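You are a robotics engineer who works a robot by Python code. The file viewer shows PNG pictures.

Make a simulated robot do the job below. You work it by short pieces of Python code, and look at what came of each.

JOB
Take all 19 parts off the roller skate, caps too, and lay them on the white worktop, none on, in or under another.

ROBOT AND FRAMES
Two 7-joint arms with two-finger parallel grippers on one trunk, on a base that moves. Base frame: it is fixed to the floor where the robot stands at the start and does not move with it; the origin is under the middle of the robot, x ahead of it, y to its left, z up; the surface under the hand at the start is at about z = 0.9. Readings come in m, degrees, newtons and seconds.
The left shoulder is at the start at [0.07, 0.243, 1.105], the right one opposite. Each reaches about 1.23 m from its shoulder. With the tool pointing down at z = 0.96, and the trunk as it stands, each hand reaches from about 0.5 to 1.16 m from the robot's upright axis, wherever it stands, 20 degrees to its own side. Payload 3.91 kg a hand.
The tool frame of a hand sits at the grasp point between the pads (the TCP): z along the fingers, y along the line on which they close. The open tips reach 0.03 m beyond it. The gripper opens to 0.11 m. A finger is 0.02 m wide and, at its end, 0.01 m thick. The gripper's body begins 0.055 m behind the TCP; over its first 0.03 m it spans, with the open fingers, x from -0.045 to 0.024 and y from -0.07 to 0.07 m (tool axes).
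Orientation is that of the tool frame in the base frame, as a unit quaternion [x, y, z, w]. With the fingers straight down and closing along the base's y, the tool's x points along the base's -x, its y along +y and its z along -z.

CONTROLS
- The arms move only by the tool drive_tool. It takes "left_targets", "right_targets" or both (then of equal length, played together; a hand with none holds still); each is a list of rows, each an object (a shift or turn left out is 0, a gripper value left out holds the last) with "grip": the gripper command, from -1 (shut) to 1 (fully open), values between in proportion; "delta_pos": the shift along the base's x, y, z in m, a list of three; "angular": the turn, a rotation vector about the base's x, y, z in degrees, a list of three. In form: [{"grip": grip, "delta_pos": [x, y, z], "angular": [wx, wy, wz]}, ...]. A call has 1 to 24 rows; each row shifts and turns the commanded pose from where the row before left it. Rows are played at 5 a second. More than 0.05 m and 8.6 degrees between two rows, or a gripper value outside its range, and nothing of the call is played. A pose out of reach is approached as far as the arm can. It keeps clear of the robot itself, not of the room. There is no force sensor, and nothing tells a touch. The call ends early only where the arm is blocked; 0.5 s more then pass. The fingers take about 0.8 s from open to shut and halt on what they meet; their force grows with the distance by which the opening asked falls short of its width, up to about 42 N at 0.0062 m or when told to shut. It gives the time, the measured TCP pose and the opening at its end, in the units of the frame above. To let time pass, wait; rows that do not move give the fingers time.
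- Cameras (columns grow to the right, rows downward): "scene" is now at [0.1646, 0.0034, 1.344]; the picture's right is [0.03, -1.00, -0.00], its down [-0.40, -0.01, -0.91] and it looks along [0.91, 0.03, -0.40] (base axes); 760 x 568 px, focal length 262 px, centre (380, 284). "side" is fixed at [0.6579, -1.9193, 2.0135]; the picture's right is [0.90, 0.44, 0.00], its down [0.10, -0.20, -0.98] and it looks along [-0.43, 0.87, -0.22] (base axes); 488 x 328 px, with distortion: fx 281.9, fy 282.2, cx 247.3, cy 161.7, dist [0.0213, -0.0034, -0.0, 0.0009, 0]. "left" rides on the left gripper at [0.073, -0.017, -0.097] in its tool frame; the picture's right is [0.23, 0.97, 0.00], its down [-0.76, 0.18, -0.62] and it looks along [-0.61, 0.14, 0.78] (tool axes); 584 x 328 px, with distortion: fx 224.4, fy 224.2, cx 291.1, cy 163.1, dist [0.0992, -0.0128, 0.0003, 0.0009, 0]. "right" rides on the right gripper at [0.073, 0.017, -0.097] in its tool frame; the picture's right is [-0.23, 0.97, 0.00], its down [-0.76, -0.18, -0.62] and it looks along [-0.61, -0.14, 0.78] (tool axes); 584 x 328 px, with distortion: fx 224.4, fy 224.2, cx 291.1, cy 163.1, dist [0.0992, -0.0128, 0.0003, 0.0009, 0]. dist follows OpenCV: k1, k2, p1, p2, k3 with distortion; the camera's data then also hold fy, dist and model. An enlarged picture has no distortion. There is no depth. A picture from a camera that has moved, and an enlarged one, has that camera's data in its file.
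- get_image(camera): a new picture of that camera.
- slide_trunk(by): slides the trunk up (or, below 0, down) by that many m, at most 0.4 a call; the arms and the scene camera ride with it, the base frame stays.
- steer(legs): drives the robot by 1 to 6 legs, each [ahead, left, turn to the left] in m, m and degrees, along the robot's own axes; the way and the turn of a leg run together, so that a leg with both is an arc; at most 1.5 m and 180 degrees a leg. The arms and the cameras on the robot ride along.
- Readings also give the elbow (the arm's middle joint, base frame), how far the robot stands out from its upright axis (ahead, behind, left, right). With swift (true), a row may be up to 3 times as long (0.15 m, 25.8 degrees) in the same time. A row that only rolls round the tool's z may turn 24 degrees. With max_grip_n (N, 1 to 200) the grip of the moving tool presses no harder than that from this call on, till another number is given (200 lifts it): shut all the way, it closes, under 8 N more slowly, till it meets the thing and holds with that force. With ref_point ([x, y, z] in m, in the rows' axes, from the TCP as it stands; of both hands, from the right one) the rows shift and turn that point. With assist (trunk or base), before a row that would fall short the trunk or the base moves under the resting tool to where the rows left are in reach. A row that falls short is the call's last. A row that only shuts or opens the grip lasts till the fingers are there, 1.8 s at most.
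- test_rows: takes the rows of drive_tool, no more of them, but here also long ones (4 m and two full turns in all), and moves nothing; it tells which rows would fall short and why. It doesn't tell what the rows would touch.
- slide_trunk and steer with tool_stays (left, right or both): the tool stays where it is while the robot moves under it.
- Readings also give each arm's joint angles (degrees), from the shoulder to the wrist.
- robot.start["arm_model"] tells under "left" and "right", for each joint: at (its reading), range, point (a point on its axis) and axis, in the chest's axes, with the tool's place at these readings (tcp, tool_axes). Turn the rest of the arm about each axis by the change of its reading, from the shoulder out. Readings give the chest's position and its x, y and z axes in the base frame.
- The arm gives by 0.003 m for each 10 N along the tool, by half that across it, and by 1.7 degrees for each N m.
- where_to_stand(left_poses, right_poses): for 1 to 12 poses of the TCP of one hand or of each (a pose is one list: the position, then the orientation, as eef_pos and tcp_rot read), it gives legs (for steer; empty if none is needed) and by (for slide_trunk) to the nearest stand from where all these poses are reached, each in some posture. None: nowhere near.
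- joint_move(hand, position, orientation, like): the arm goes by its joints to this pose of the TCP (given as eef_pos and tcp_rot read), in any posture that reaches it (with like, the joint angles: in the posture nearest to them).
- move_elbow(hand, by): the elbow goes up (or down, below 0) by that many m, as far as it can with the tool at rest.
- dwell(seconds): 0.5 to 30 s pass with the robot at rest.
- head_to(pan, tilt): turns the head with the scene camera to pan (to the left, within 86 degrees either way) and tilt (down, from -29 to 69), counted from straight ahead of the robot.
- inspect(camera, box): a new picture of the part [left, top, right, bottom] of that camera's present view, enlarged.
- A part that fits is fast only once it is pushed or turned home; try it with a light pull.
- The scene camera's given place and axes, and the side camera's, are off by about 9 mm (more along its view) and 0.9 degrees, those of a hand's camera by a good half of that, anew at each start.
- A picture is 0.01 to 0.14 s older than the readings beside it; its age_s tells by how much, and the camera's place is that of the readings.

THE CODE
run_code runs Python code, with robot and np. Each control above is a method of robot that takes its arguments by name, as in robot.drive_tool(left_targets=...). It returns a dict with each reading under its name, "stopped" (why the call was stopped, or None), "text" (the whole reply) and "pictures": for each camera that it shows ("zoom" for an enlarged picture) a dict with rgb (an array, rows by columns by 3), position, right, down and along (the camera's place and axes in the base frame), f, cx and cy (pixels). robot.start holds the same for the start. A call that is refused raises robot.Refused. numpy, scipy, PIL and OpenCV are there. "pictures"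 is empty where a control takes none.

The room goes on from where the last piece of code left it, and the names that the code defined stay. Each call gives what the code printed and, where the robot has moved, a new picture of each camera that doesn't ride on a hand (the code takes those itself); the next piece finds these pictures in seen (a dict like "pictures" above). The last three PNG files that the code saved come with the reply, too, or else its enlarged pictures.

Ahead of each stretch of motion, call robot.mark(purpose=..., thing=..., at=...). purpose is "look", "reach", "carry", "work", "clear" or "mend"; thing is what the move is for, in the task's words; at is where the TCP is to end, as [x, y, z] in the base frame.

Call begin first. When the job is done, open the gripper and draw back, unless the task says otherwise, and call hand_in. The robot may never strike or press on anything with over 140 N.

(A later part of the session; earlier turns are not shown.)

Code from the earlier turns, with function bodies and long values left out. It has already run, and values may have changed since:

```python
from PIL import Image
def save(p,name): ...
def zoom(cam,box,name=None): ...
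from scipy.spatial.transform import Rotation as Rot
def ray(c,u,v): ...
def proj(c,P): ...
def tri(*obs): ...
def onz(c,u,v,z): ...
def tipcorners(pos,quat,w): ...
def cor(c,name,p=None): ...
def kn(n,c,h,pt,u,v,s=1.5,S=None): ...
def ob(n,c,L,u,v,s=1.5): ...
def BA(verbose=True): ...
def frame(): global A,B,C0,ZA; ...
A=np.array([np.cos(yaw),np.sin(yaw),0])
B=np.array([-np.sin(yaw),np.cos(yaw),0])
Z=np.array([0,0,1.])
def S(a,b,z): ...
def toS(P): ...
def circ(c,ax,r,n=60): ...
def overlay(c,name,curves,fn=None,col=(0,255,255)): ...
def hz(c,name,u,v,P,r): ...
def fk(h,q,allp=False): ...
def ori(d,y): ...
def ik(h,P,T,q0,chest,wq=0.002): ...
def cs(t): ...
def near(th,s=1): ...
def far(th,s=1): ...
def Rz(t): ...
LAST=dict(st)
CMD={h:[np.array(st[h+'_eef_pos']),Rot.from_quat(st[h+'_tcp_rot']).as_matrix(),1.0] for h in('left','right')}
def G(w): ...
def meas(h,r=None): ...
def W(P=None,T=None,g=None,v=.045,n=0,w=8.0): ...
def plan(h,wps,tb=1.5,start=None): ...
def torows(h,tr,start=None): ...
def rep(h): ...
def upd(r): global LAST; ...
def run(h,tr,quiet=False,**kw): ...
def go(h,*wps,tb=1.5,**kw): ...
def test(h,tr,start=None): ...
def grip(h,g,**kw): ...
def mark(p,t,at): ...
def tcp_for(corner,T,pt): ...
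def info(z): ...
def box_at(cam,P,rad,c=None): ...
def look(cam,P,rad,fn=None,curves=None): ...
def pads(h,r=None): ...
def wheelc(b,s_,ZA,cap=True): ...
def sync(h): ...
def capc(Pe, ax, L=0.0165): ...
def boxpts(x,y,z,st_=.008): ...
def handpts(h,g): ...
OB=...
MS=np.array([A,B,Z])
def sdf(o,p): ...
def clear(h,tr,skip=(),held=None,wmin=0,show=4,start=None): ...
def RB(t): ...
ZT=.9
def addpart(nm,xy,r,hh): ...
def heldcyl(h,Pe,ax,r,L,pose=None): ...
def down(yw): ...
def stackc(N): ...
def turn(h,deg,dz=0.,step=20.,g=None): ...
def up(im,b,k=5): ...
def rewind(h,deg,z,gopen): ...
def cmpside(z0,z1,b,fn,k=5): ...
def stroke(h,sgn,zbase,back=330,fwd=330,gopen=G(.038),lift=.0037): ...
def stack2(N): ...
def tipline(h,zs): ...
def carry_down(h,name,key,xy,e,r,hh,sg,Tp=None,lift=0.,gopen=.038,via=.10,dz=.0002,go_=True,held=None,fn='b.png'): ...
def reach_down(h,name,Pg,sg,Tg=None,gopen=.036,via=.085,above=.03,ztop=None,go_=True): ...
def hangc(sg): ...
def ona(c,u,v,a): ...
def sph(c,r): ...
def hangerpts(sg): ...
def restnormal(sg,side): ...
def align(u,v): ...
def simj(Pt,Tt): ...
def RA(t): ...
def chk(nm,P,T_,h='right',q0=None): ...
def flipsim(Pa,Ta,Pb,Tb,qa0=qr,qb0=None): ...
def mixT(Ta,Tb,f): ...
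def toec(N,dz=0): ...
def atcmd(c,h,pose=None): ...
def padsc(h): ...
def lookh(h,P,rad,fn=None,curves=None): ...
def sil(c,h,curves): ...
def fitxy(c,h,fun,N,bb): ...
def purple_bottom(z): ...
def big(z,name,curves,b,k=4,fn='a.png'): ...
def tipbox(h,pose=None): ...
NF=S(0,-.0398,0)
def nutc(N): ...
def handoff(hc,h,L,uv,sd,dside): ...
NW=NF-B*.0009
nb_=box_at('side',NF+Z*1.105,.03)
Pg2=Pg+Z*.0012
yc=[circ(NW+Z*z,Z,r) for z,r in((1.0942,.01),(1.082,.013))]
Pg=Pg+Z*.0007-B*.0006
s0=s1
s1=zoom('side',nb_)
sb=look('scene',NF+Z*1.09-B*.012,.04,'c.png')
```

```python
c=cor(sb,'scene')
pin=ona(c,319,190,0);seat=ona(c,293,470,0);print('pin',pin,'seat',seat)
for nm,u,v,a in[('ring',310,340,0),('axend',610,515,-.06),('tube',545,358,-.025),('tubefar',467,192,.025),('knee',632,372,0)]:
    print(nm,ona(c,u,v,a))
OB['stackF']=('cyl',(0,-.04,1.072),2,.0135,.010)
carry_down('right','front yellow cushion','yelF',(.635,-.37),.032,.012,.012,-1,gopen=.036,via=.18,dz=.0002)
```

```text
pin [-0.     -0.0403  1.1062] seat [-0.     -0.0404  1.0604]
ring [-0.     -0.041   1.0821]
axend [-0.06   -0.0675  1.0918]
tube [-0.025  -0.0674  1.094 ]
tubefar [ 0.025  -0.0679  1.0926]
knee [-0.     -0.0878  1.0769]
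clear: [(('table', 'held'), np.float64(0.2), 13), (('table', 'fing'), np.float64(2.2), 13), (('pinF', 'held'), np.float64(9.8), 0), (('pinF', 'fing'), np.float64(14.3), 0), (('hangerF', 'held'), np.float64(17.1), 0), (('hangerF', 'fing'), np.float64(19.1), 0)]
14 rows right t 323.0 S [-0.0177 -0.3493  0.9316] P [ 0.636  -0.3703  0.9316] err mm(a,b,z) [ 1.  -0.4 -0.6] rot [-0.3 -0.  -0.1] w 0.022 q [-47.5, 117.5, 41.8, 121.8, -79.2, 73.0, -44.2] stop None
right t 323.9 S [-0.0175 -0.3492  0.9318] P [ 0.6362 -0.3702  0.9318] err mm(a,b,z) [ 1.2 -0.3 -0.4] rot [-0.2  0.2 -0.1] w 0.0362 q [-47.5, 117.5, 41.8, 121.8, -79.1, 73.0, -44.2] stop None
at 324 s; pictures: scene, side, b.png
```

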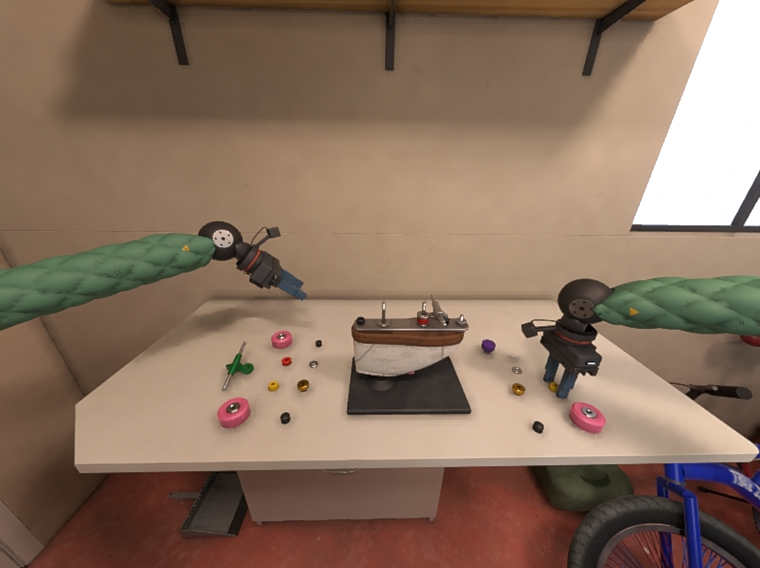

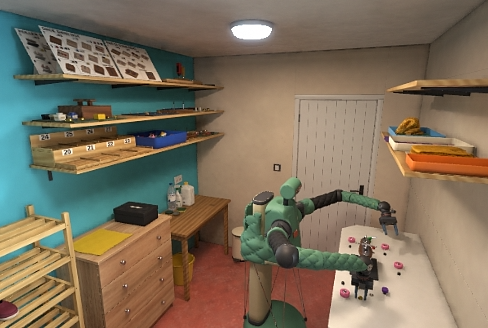

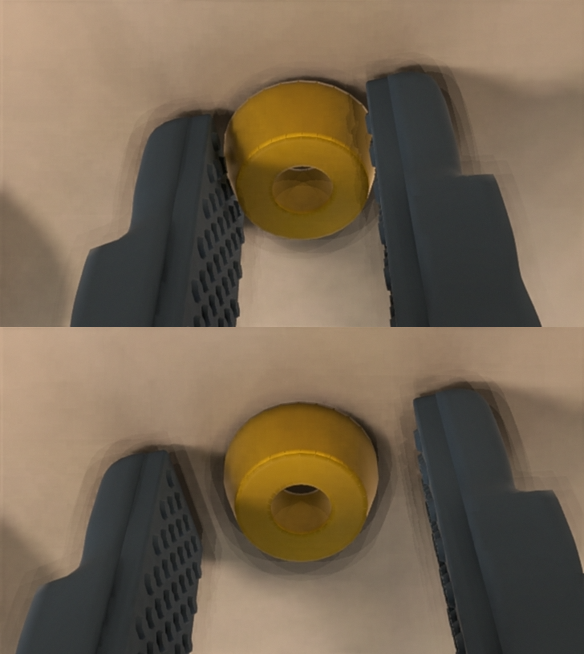

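```python
CMD['right'][0]=CMD['right'][0]+A*.0005+B*.0008-Z*.0005
BH=-.0671;ZH=1.0928
OB['hangerF']=('cyl',(0,BH,ZH),0,.007,.026);OB['axleF']=('cyl',(0,BH,ZH),0,.003,.06)
Pg=S(.018,BH,ZH-.005+.03)
P,T,g=CMD['right'];Tg=down(-180);Ppre=Pg+Z*.026
tr=plan('right',[W(P+Z*.04,v=.03),W(Ppre+Z*.008-B*.12,down(-160),G(.027)),W(Ppre+Z*.008,Tg),W(Ppre,v=.012)])
t2_=tr+plan('right',[W(Pg),W(Pg+Z*.04)],start=tr[-1])
clear('right',t2_,show=6);t=robot.test_rows(right_targets=torows('right',t2_)[:24])['text'];print(t,len(t2_));assert t=='every row is in reach'
mark('reach','front hanger',Pg);run('right',tr)
hcv=[circ(S(a,BH,ZH),A,r) for a,r in[(-.025,.007),(.025,.007),(-.06,.003),(.06,.003)]]+[circ(S(0,-.0398,z),Z,r) for z,r in((1.082,.013),(1.108,.003))]
hc=lookh('right',S(0,BH+.005,1.085),.04,'a.png',hcv)
sb=look('scene',NF+Z*1.10-B*.022,.04,'c.png',hcv+tipbox('right'))
```

```text
clear: [(('pinF', 'fing'), np.float64(4.8), 15), (('t_yelF', 'fing'), np.float64(5.5), 0), (('table', 'fing'), np.float64(6.8), 0), (('hangerF', 'fing'), np.float64(10.8), 15), (('axleF', 'fing'), np.float64(14.8), 15), (('knee', 'fing'), np.float64(19.6), 15)]
every row is in reach 18
15 rows right t 327.4 S [ 0.0188 -0.0678  1.144 ] P [ 0.6523 -0.0869  1.144 ] err mm(a,b,z) [ 0.8 -0.7  0.2] rot [-0.   0.2 -0.1] w 0.0273 q [-44.7, 145.3, 62.0, 113.0, -56.1, 78.2, 61.4] stop None
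at 327 s; pictures: scene, side, a.png, c.png
```

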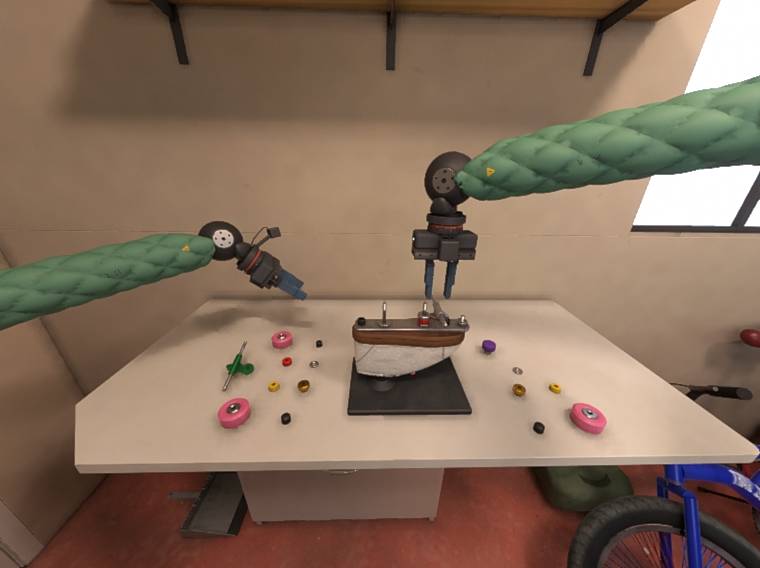

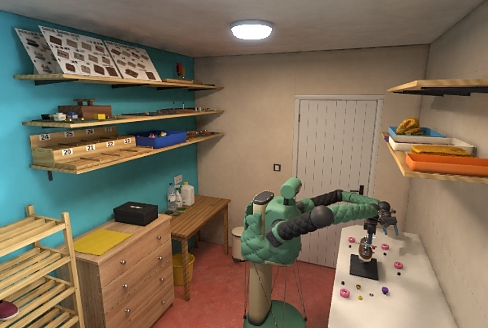

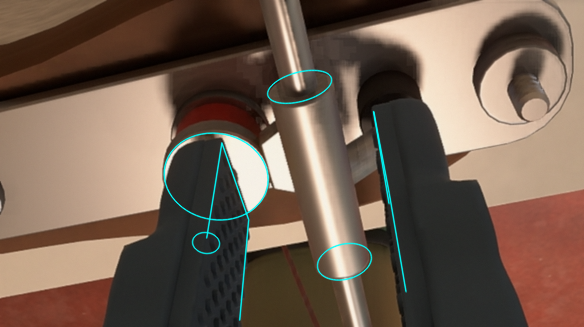

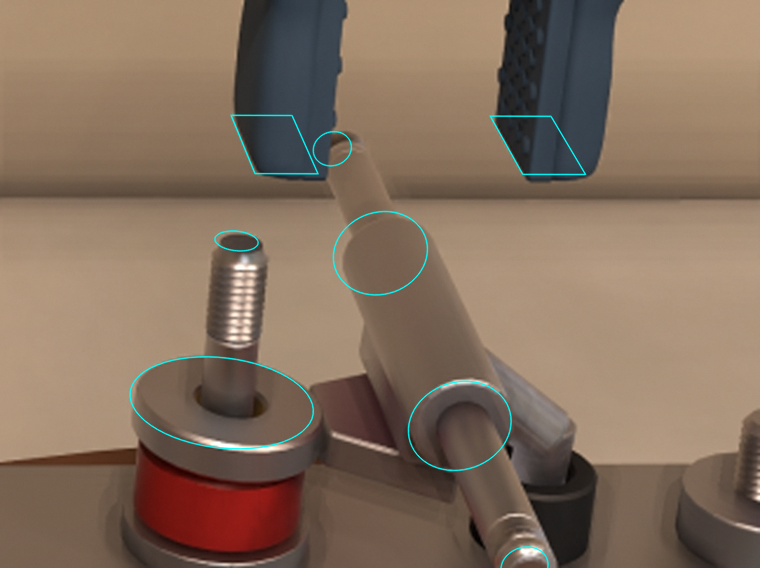

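```python
go('right',W(Pg,g=G(.023),v=.012),tb=1)
grip('right',-1,max_grip_n=200)
assert .011<LAST['right_gripper_width']<.016
mark('carry','front hanger',[.72,-.45,.95])
go('right',W(Pg+Z*.005,v=.004),W(Pg+Z*.041,v=.011),tb=1)
sb=look('scene',NF+Z*1.11-B*.022,.045,'a.png')
sd=look('side',S(0,BH,1.12),.03,'b.png')
```

```text
4 rows right t 329.3 S [ 0.0176 -0.0673  1.1189] P [ 0.6511 -0.0865  1.1189] err mm(a,b,z) [-0.4 -0.2  1.1] rot [-0.1  0.1 -0.1] w 0.023 q [-46.0, 145.2, 61.1, 114.3, -58.0, 76.3, 62.3] stop None
right t 330.1 S [ 0.0181 -0.0672  1.1185] P [ 0.6516 -0.0864  1.1185] err mm(a,b,z) [ 0.1 -0.1  0.7] rot [-0.2  0.2 -0.1] w 0.0124 q [-46.0, 145.2, 61.0, 114.3, -58.0, 76.3, 62.3] stop None
6 rows right t 331.6 S [ 0.0193 -0.0674  1.159 ] P [ 0.6528 -0.0865  1.159 ] err mm(a,b,z) [ 1.3 -0.3  0.2] rot [-0.2  0.2 -0.1] w 0.0127 q [-44.0, 145.3, 62.5, 112.1, -55.2, 79.5, 60.9] stop None
at 332 s; pictures: scene, side, a.png, b.png
```

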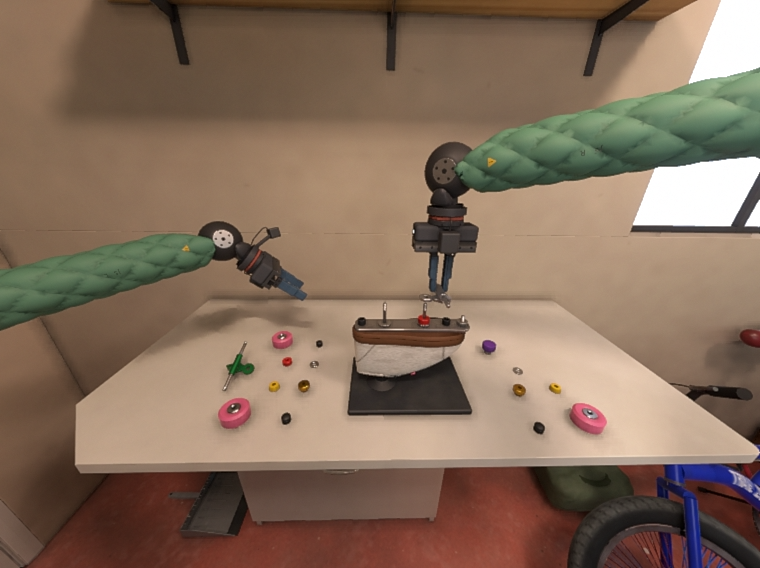

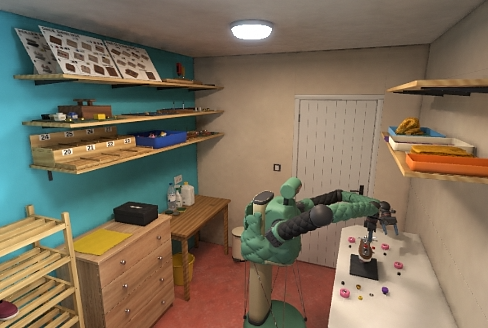

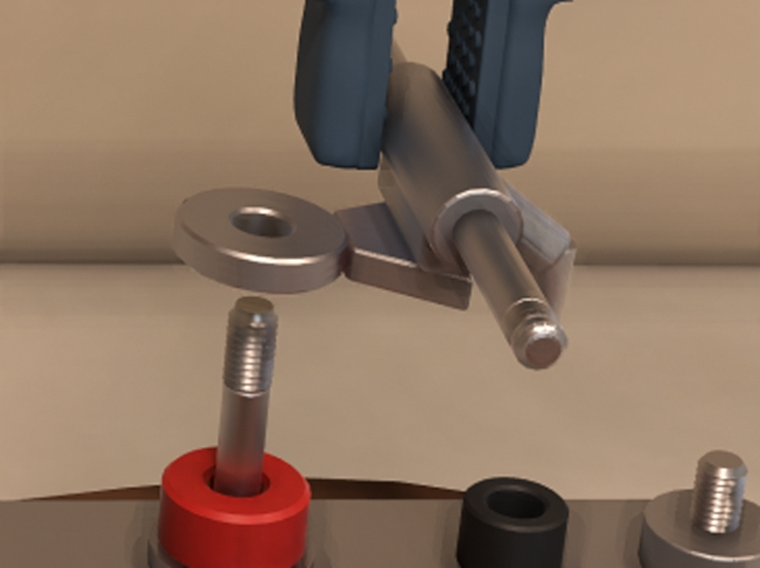

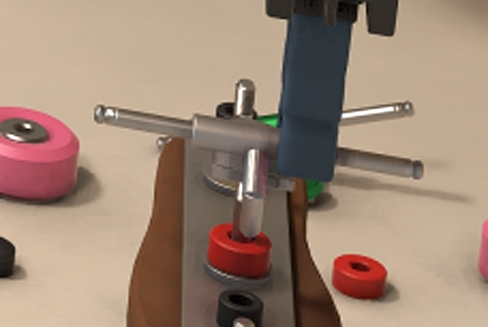

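```python
c=cor(sb,'scene');ax_=ona(c,478,229,-.025)
for nm,u,v,a in[('ring',262,220,0),('axend',542,346,-.06),('pin',255,302,0),('tube',478,229,-.025)]:
    p=ona(c,u,v,a);print(nm,p,(p-ax_)*1000)
rg=ona(c,262,220,0)-ax_;lean=np.degrees(np.arctan2(rg[2],rg[1])-np.arctan2(-.0115,.0268));print('lean',lean)
cs_=cor(sd,'side');print([toS(onz(cs_,u,v,ZH+.041)) for u,v in((95,114),(424,170))])
Rl=Rot.from_euler('x',lean,degrees=True).as_matrix()
n=MS.T@(Rl@restnormal(-1,-1))
P,T,_=CMD['right'];ctr=S(0,BH,ZH+.041);held=(ctr+(hangerpts(-1)@Rl.T)@MS-P)@T
Tp=align(n,-Z)@T;print('tilt',np.degrees(np.arccos(-Tp[2,2])))
cl=T.T@(ctr-P);Pp=np.array([.72,-.455,0])-Tp@cl;Pp[2]=ZT-.0006-(held@Tp.T)[:,2].min()
for k in('hangerF','axleF','knee'): OB.pop(k)
OB['cupF']=('cyl',(0,-.085,1.066),2,.008,.006);OB['stackF']=('cyl',(0,-.04,1.068),2,.0135,.008)
tr=plan('right',[W(P-B*.15+Z*.004+A*.02),W(Pp+Z*.035,Tp),W(Pp,v=.012)])
clear('right',tr,held=held[::4],wmin=.014,show=7);test('right',tr)
```

```text
ring [ 0.     -0.0406  1.1226] [ 25.      26.728  -10.9876]
axend [-0.06   -0.0677  1.1328] [-35.      -0.3945  -0.7027]
pin [ 0.     -0.0407  1.108 ] [ 25.      26.5934 -25.4997]
tube [-0.025  -0.0673  1.1335] [0. 0. 0.]
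lean 0.877283921847758
[array([-0.0617, -0.0671,  1.1338]), array([ 0.0619, -0.0692,  1.1338])]
[-0.3976  0.2331 -0.8875] [[-60.       0.7007  -3.633 ]
 [-11.4647  33.3421 -16.8   ]
 [ -1.3387 -17.6673 -34.7364]] bary [0.0422 0.491  0.4668]
tilt 27.89657597410409
clear: [(('table', 'held'), np.float64(-0.6), 13), (('pinF', 'held'), np.float64(9.9), 0), (('table', 'fing'), np.float64(21.2), 13), (('toe', 'held'), np.float64(21.4), 1), (('pinF', 'fing'), np.float64(26.4), 0), (('cupF', 'held'), np.float64(26.6), 0), (('plate', 'held'), np.float64(38.1), 0)]
14 every row is in reach
at 332 s; pictures: scene, side
```

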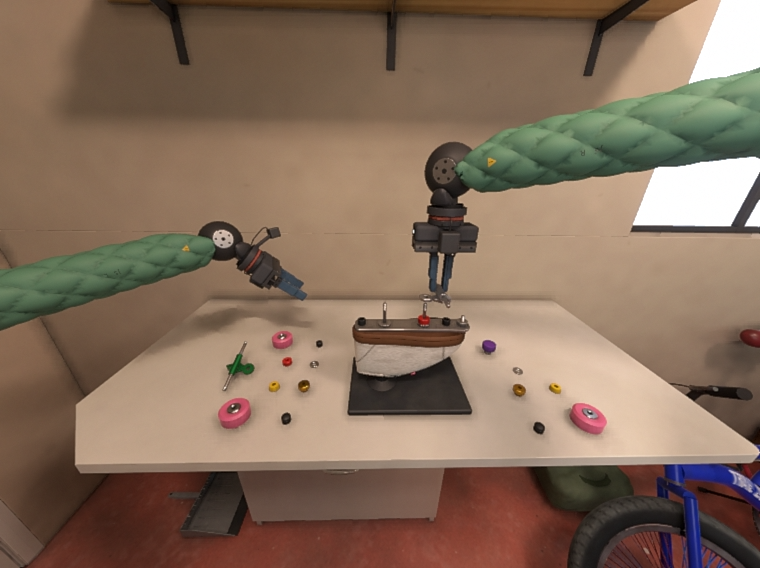

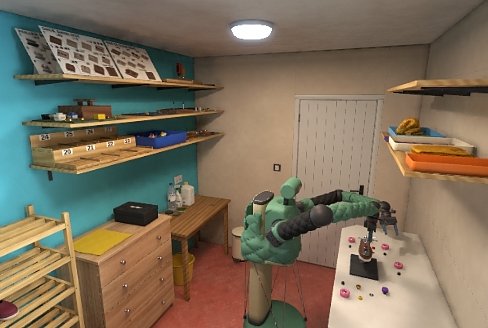

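```python
mark('carry','front hanger',Pp);run('right',tr)
spot=np.array([.72,-.455,.92])
bx=box_at('right',spot,.05);ha=zoom('right',bx)
sa=look('side',spot,.05)
mark('clear','front hanger',Pp+Z*.05);grip('right',G(.032));hb=zoom('right',bx)
Image.fromarray(np.vstack([ha['rgb'],hb['rgb']])).save('b.png')
sb=look('side',spot,.05);Image.fromarray(np.hstack([sa['rgb'],sb['rgb']])).save('a.png')
```

```text
14 rows right t 335.4 S [ 0.0675 -0.4324  0.9566] P [ 0.7269 -0.4471  0.9566] err mm(a,b,z) [0.9 0.3 0.7] rot [ 0.1 -0.1  0.2] w 0.0127 q [-47.6, 114.5, 42.2, 119.1, -108.3, 68.6, 50.2] stop None
right t 336.2 S [ 0.0676 -0.4326  0.9565] P [ 0.7271 -0.4473  0.9565] err mm(a,b,z) [1.1 0.1 0.6] rot [0.2 0.2 0.1] w 0.0321 q [-47.6, 114.6, 42.1, 119.0, -108.3, 68.6, 50.1] stop None
at 336 s; pictures: scene, side, b.png, a.png
```

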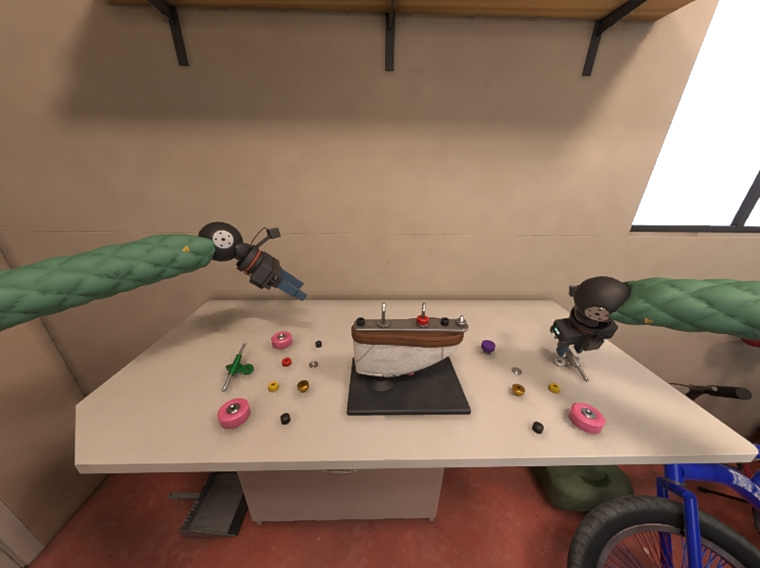

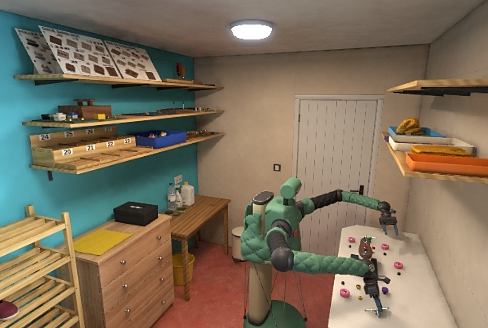

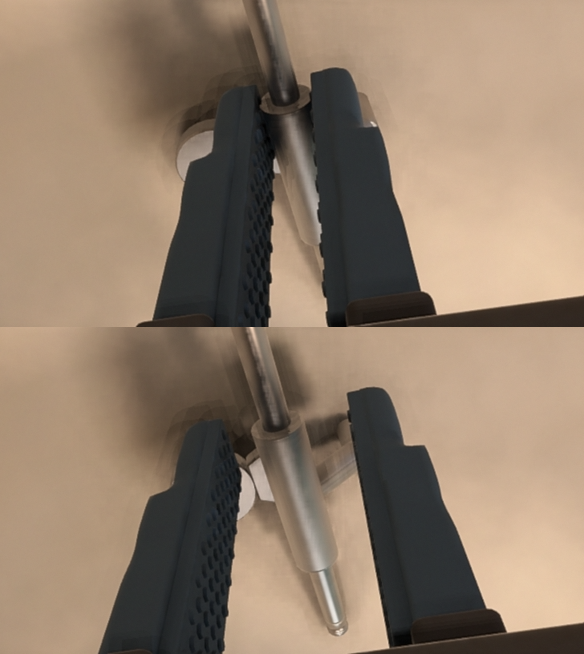

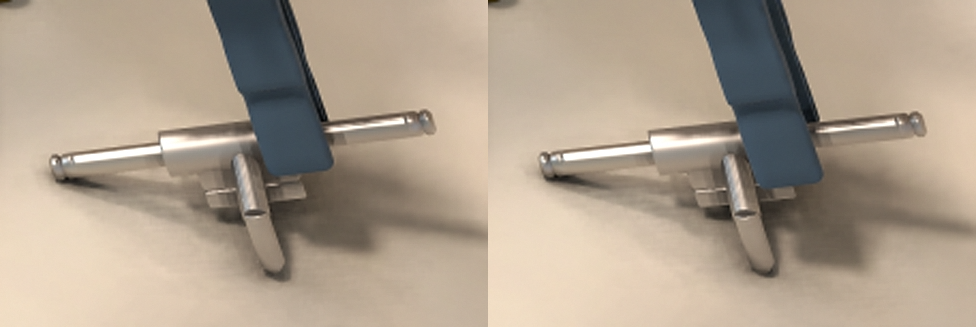

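```python
p=toS([.72,-.45,.925]);OB['t_hangF']=('box',p-[.06,.03,.025],p+[.06,.042,.03])
P,T,g=CMD['right'];Pg=NF+Z*(1.0664+.03)-B*.0003;up_=Pg.copy();up_[2]=1.150
tr=plan('right',[W(P-T[:,2]*.035+Z*.015,v=.025),W(up_-B*.15+A*.02,down(-180)),W(up_,g=G(.036)),W(Pg,v=.014)])
clear('right',tr,skip=('t_hangF',),show=6);t=robot.test_rows(right_targets=torows('right',tr))['text'];print(t);assert t=='every row is in reach'
mark('reach','front red cushion',Pg);run('right',tr)
sa=look('scene',NF+Z*1.08,.035,'a.png')
hc=lookh('right',NF+Z*1.075,.025,'c.png',[circ(NF+Z*z,Z,r) for z,r in((1.0768,.011),(1.0637,.013),(1.108,.003))])
```

```text
clear: [(('stackF', 'fing'), np.float64(4.4), 15), (('plate', 'fing'), np.float64(5.9), 16), (('pinF', 'fing'), np.float64(8.4), 12), (('cupF', 'fing'), np.float64(8.9), 15), (('boot', 'fing'), np.float64(14.4), 16), (('table', 'fing'), np.float64(23.0), 0)]
every row is in reach
17 rows right t 340.7 S [-0.0002 -0.0402  1.0959] P [ 0.6314 -0.0608  1.0959] err mm(a,b,z) [-0.2 -0.1 -0.5] rot [-0.2 -0.   0. ] w 0.0355 q [-48.9, 146.3, 63.8, 116.8, -60.4, 75.4, 67.2] stop None
at 341 s; pictures: scene, side, a.png, c.png
```

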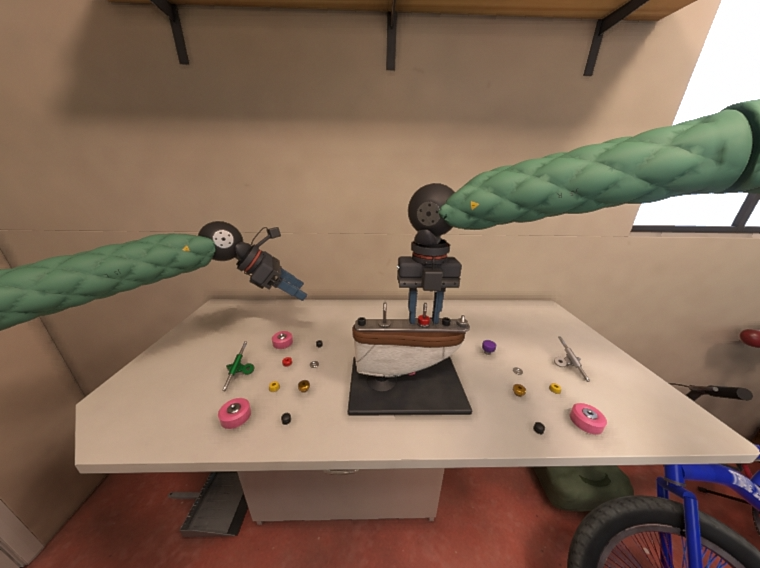

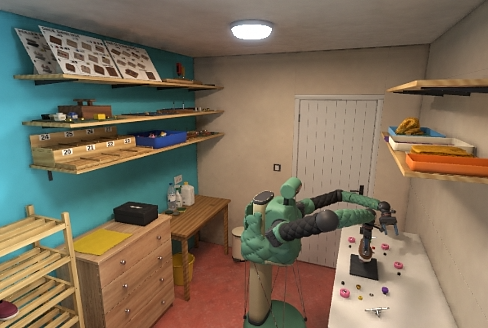

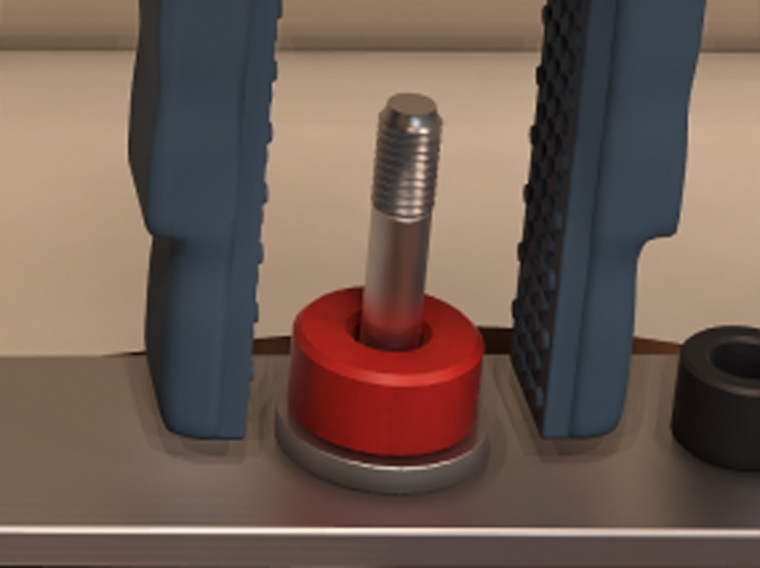

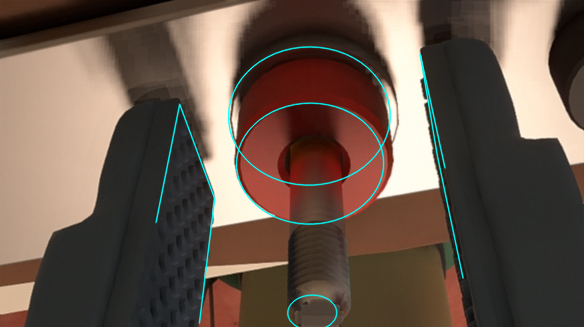

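```python
grip('right',-1,max_grip_n=18)
assert .019<LAST['right_gripper_width']<.025
mark('carry','front red cushion',[.77,-.345,.932])
go('right',W(Pg+Z*.006,v=.005),W(Pg+Z*.052,v=.014),tb=1)
sa=look('scene',NF+Z*1.095,.045,'a.png')
assert .019<LAST['right_gripper_width']<.025
```

```text
right t 342.2 S [-0.0002 -0.04    1.0963] P [ 0.6314 -0.0606  1.0963] err mm(a,b,z) [-0.2  0.1 -0.1] rot [-0.2  0.2  0. ] w 0.0236 q [-48.9, 146.3, 63.8, 116.7, -60.2, 75.4, 67.0] stop None
6 rows right t 343.8 S [ 0.0005 -0.0403  1.1489] P [ 0.6321 -0.0608  1.1489] err mm(a,b,z) [ 0.5 -0.2  0.5] rot [-0.2  0.2  0. ] w 0.0236 q [-46.5, 146.1, 66.2, 114.3, -56.6, 79.4, 65.4] stop None
at 344 s; pictures: scene, side, a.png
```

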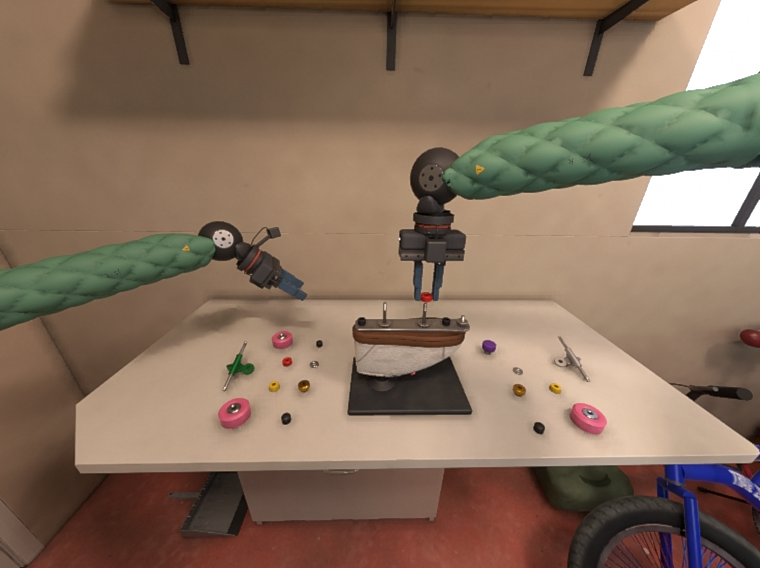

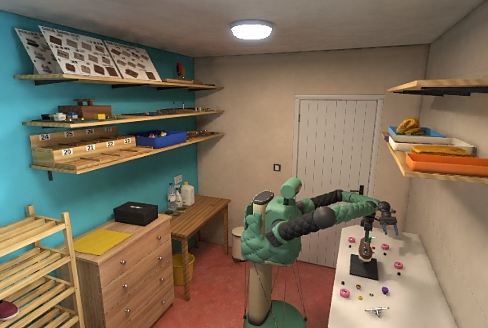

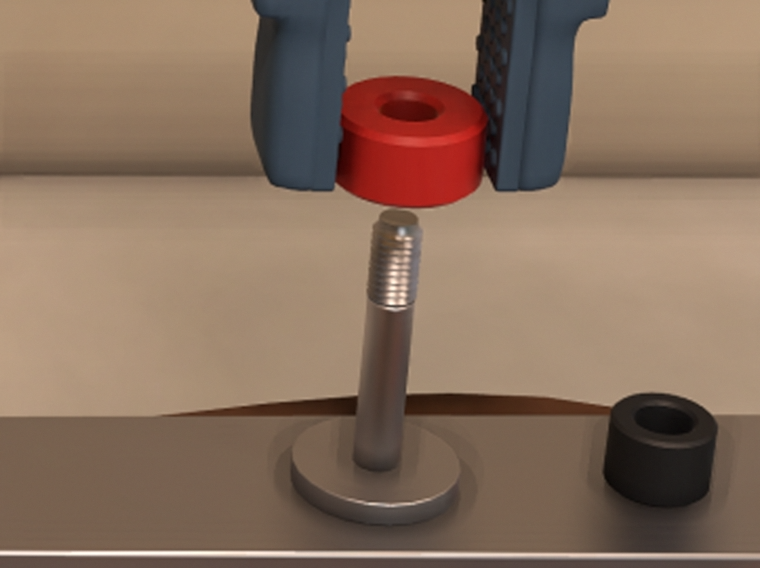

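```python
OB['stackF']=('cyl',(0,-.04,1.062),2,.0135,.002)
carry_down('right','front red cushion','redF',(.77,-.345),.0324,.012,.013,-1,gopen=.038,via=.14,dz=-.0002,fn='x.png')
P,T,g=CMD['right'];Prest=np.array([.70,-.40,1.16])
mark('clear','front red cushion',Prest)
go('right',W(P+Z*.06,v=.03),W(Prest,g=1.0))
zoom('scene',[205,310,365,440],'a.png');zoom('scene',[465,315,625,445],'b.png');zoom('side',[325,228,425,322],'c.png');
```

```text
clear: [(('table', 'held'), np.float64(-0.2), 13), (('table', 'fing'), np.float64(2.2), 13), (('pinF', 'held'), np.float64(8.1), 0), (('pinF', 'fing'), np.float64(10.5), 0), (('t_hangF', 'fing'), np.float64(31.2), 11), (('t_hangF', 'body'), np.float64(32.2), 13)]
14 rows right t 346.9 S [ 0.1181 -0.3355  0.934 ] P [ 0.7705 -0.3469  0.934 ] err mm(a,b,z) [ 0.4 -1.9  1.8] rot [-0.2  0.1  0.1] w 0.0236 q [-53.3, 131.6, 42.2, 104.0, -70.5, 67.5, 37.4] stop None
right t 347.7 S [ 0.1183 -0.3352  0.9337] P [ 0.7707 -0.3465  0.9337] err mm(a,b,z) [ 0.6 -1.5  1.5] rot [-0.2  0.2  0.1] w 0.0381 q [-53.4, 131.7, 42.2, 104.0, -70.5, 67.5, 37.5] stop None
8 rows right t 350.5 S [ 0.0429 -0.3853  1.1599] P [ 0.699  -0.4019  1.1599] err mm(a,b,z) [-1.1 -1.8 -0.1] rot [-0.   0.1  0.1] w 0.1099 q [-33.9, 123.9, 44.9, 105.7, -62.1, 87.7, 32.9] stop None
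at 351 s; pictures: scene, side, a.png, b.png, c.png
```

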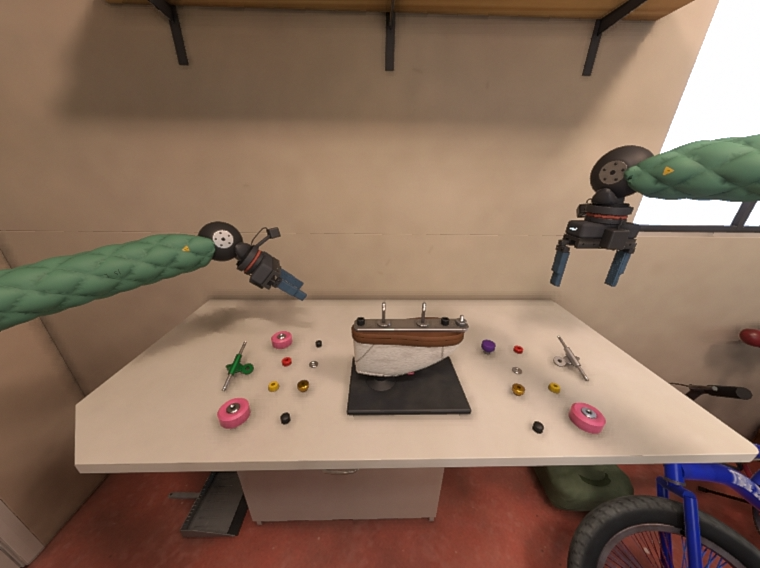

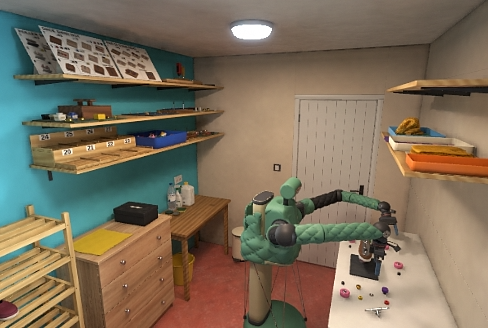

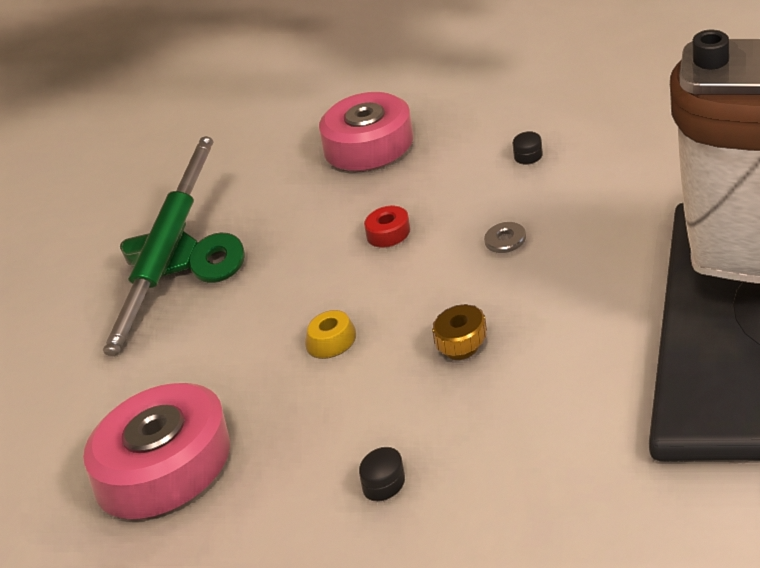

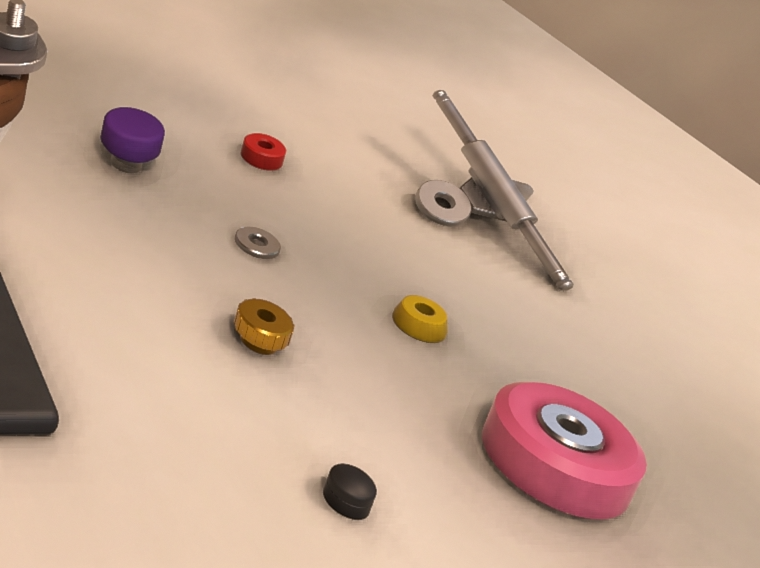

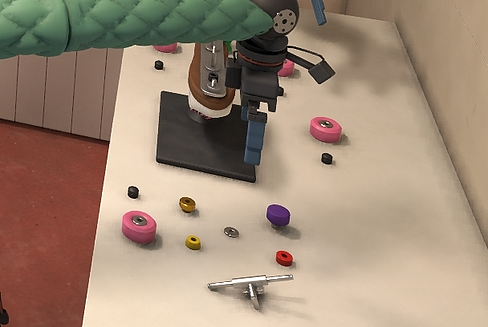

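Request:
hand_in()

```text
Handed in.
```

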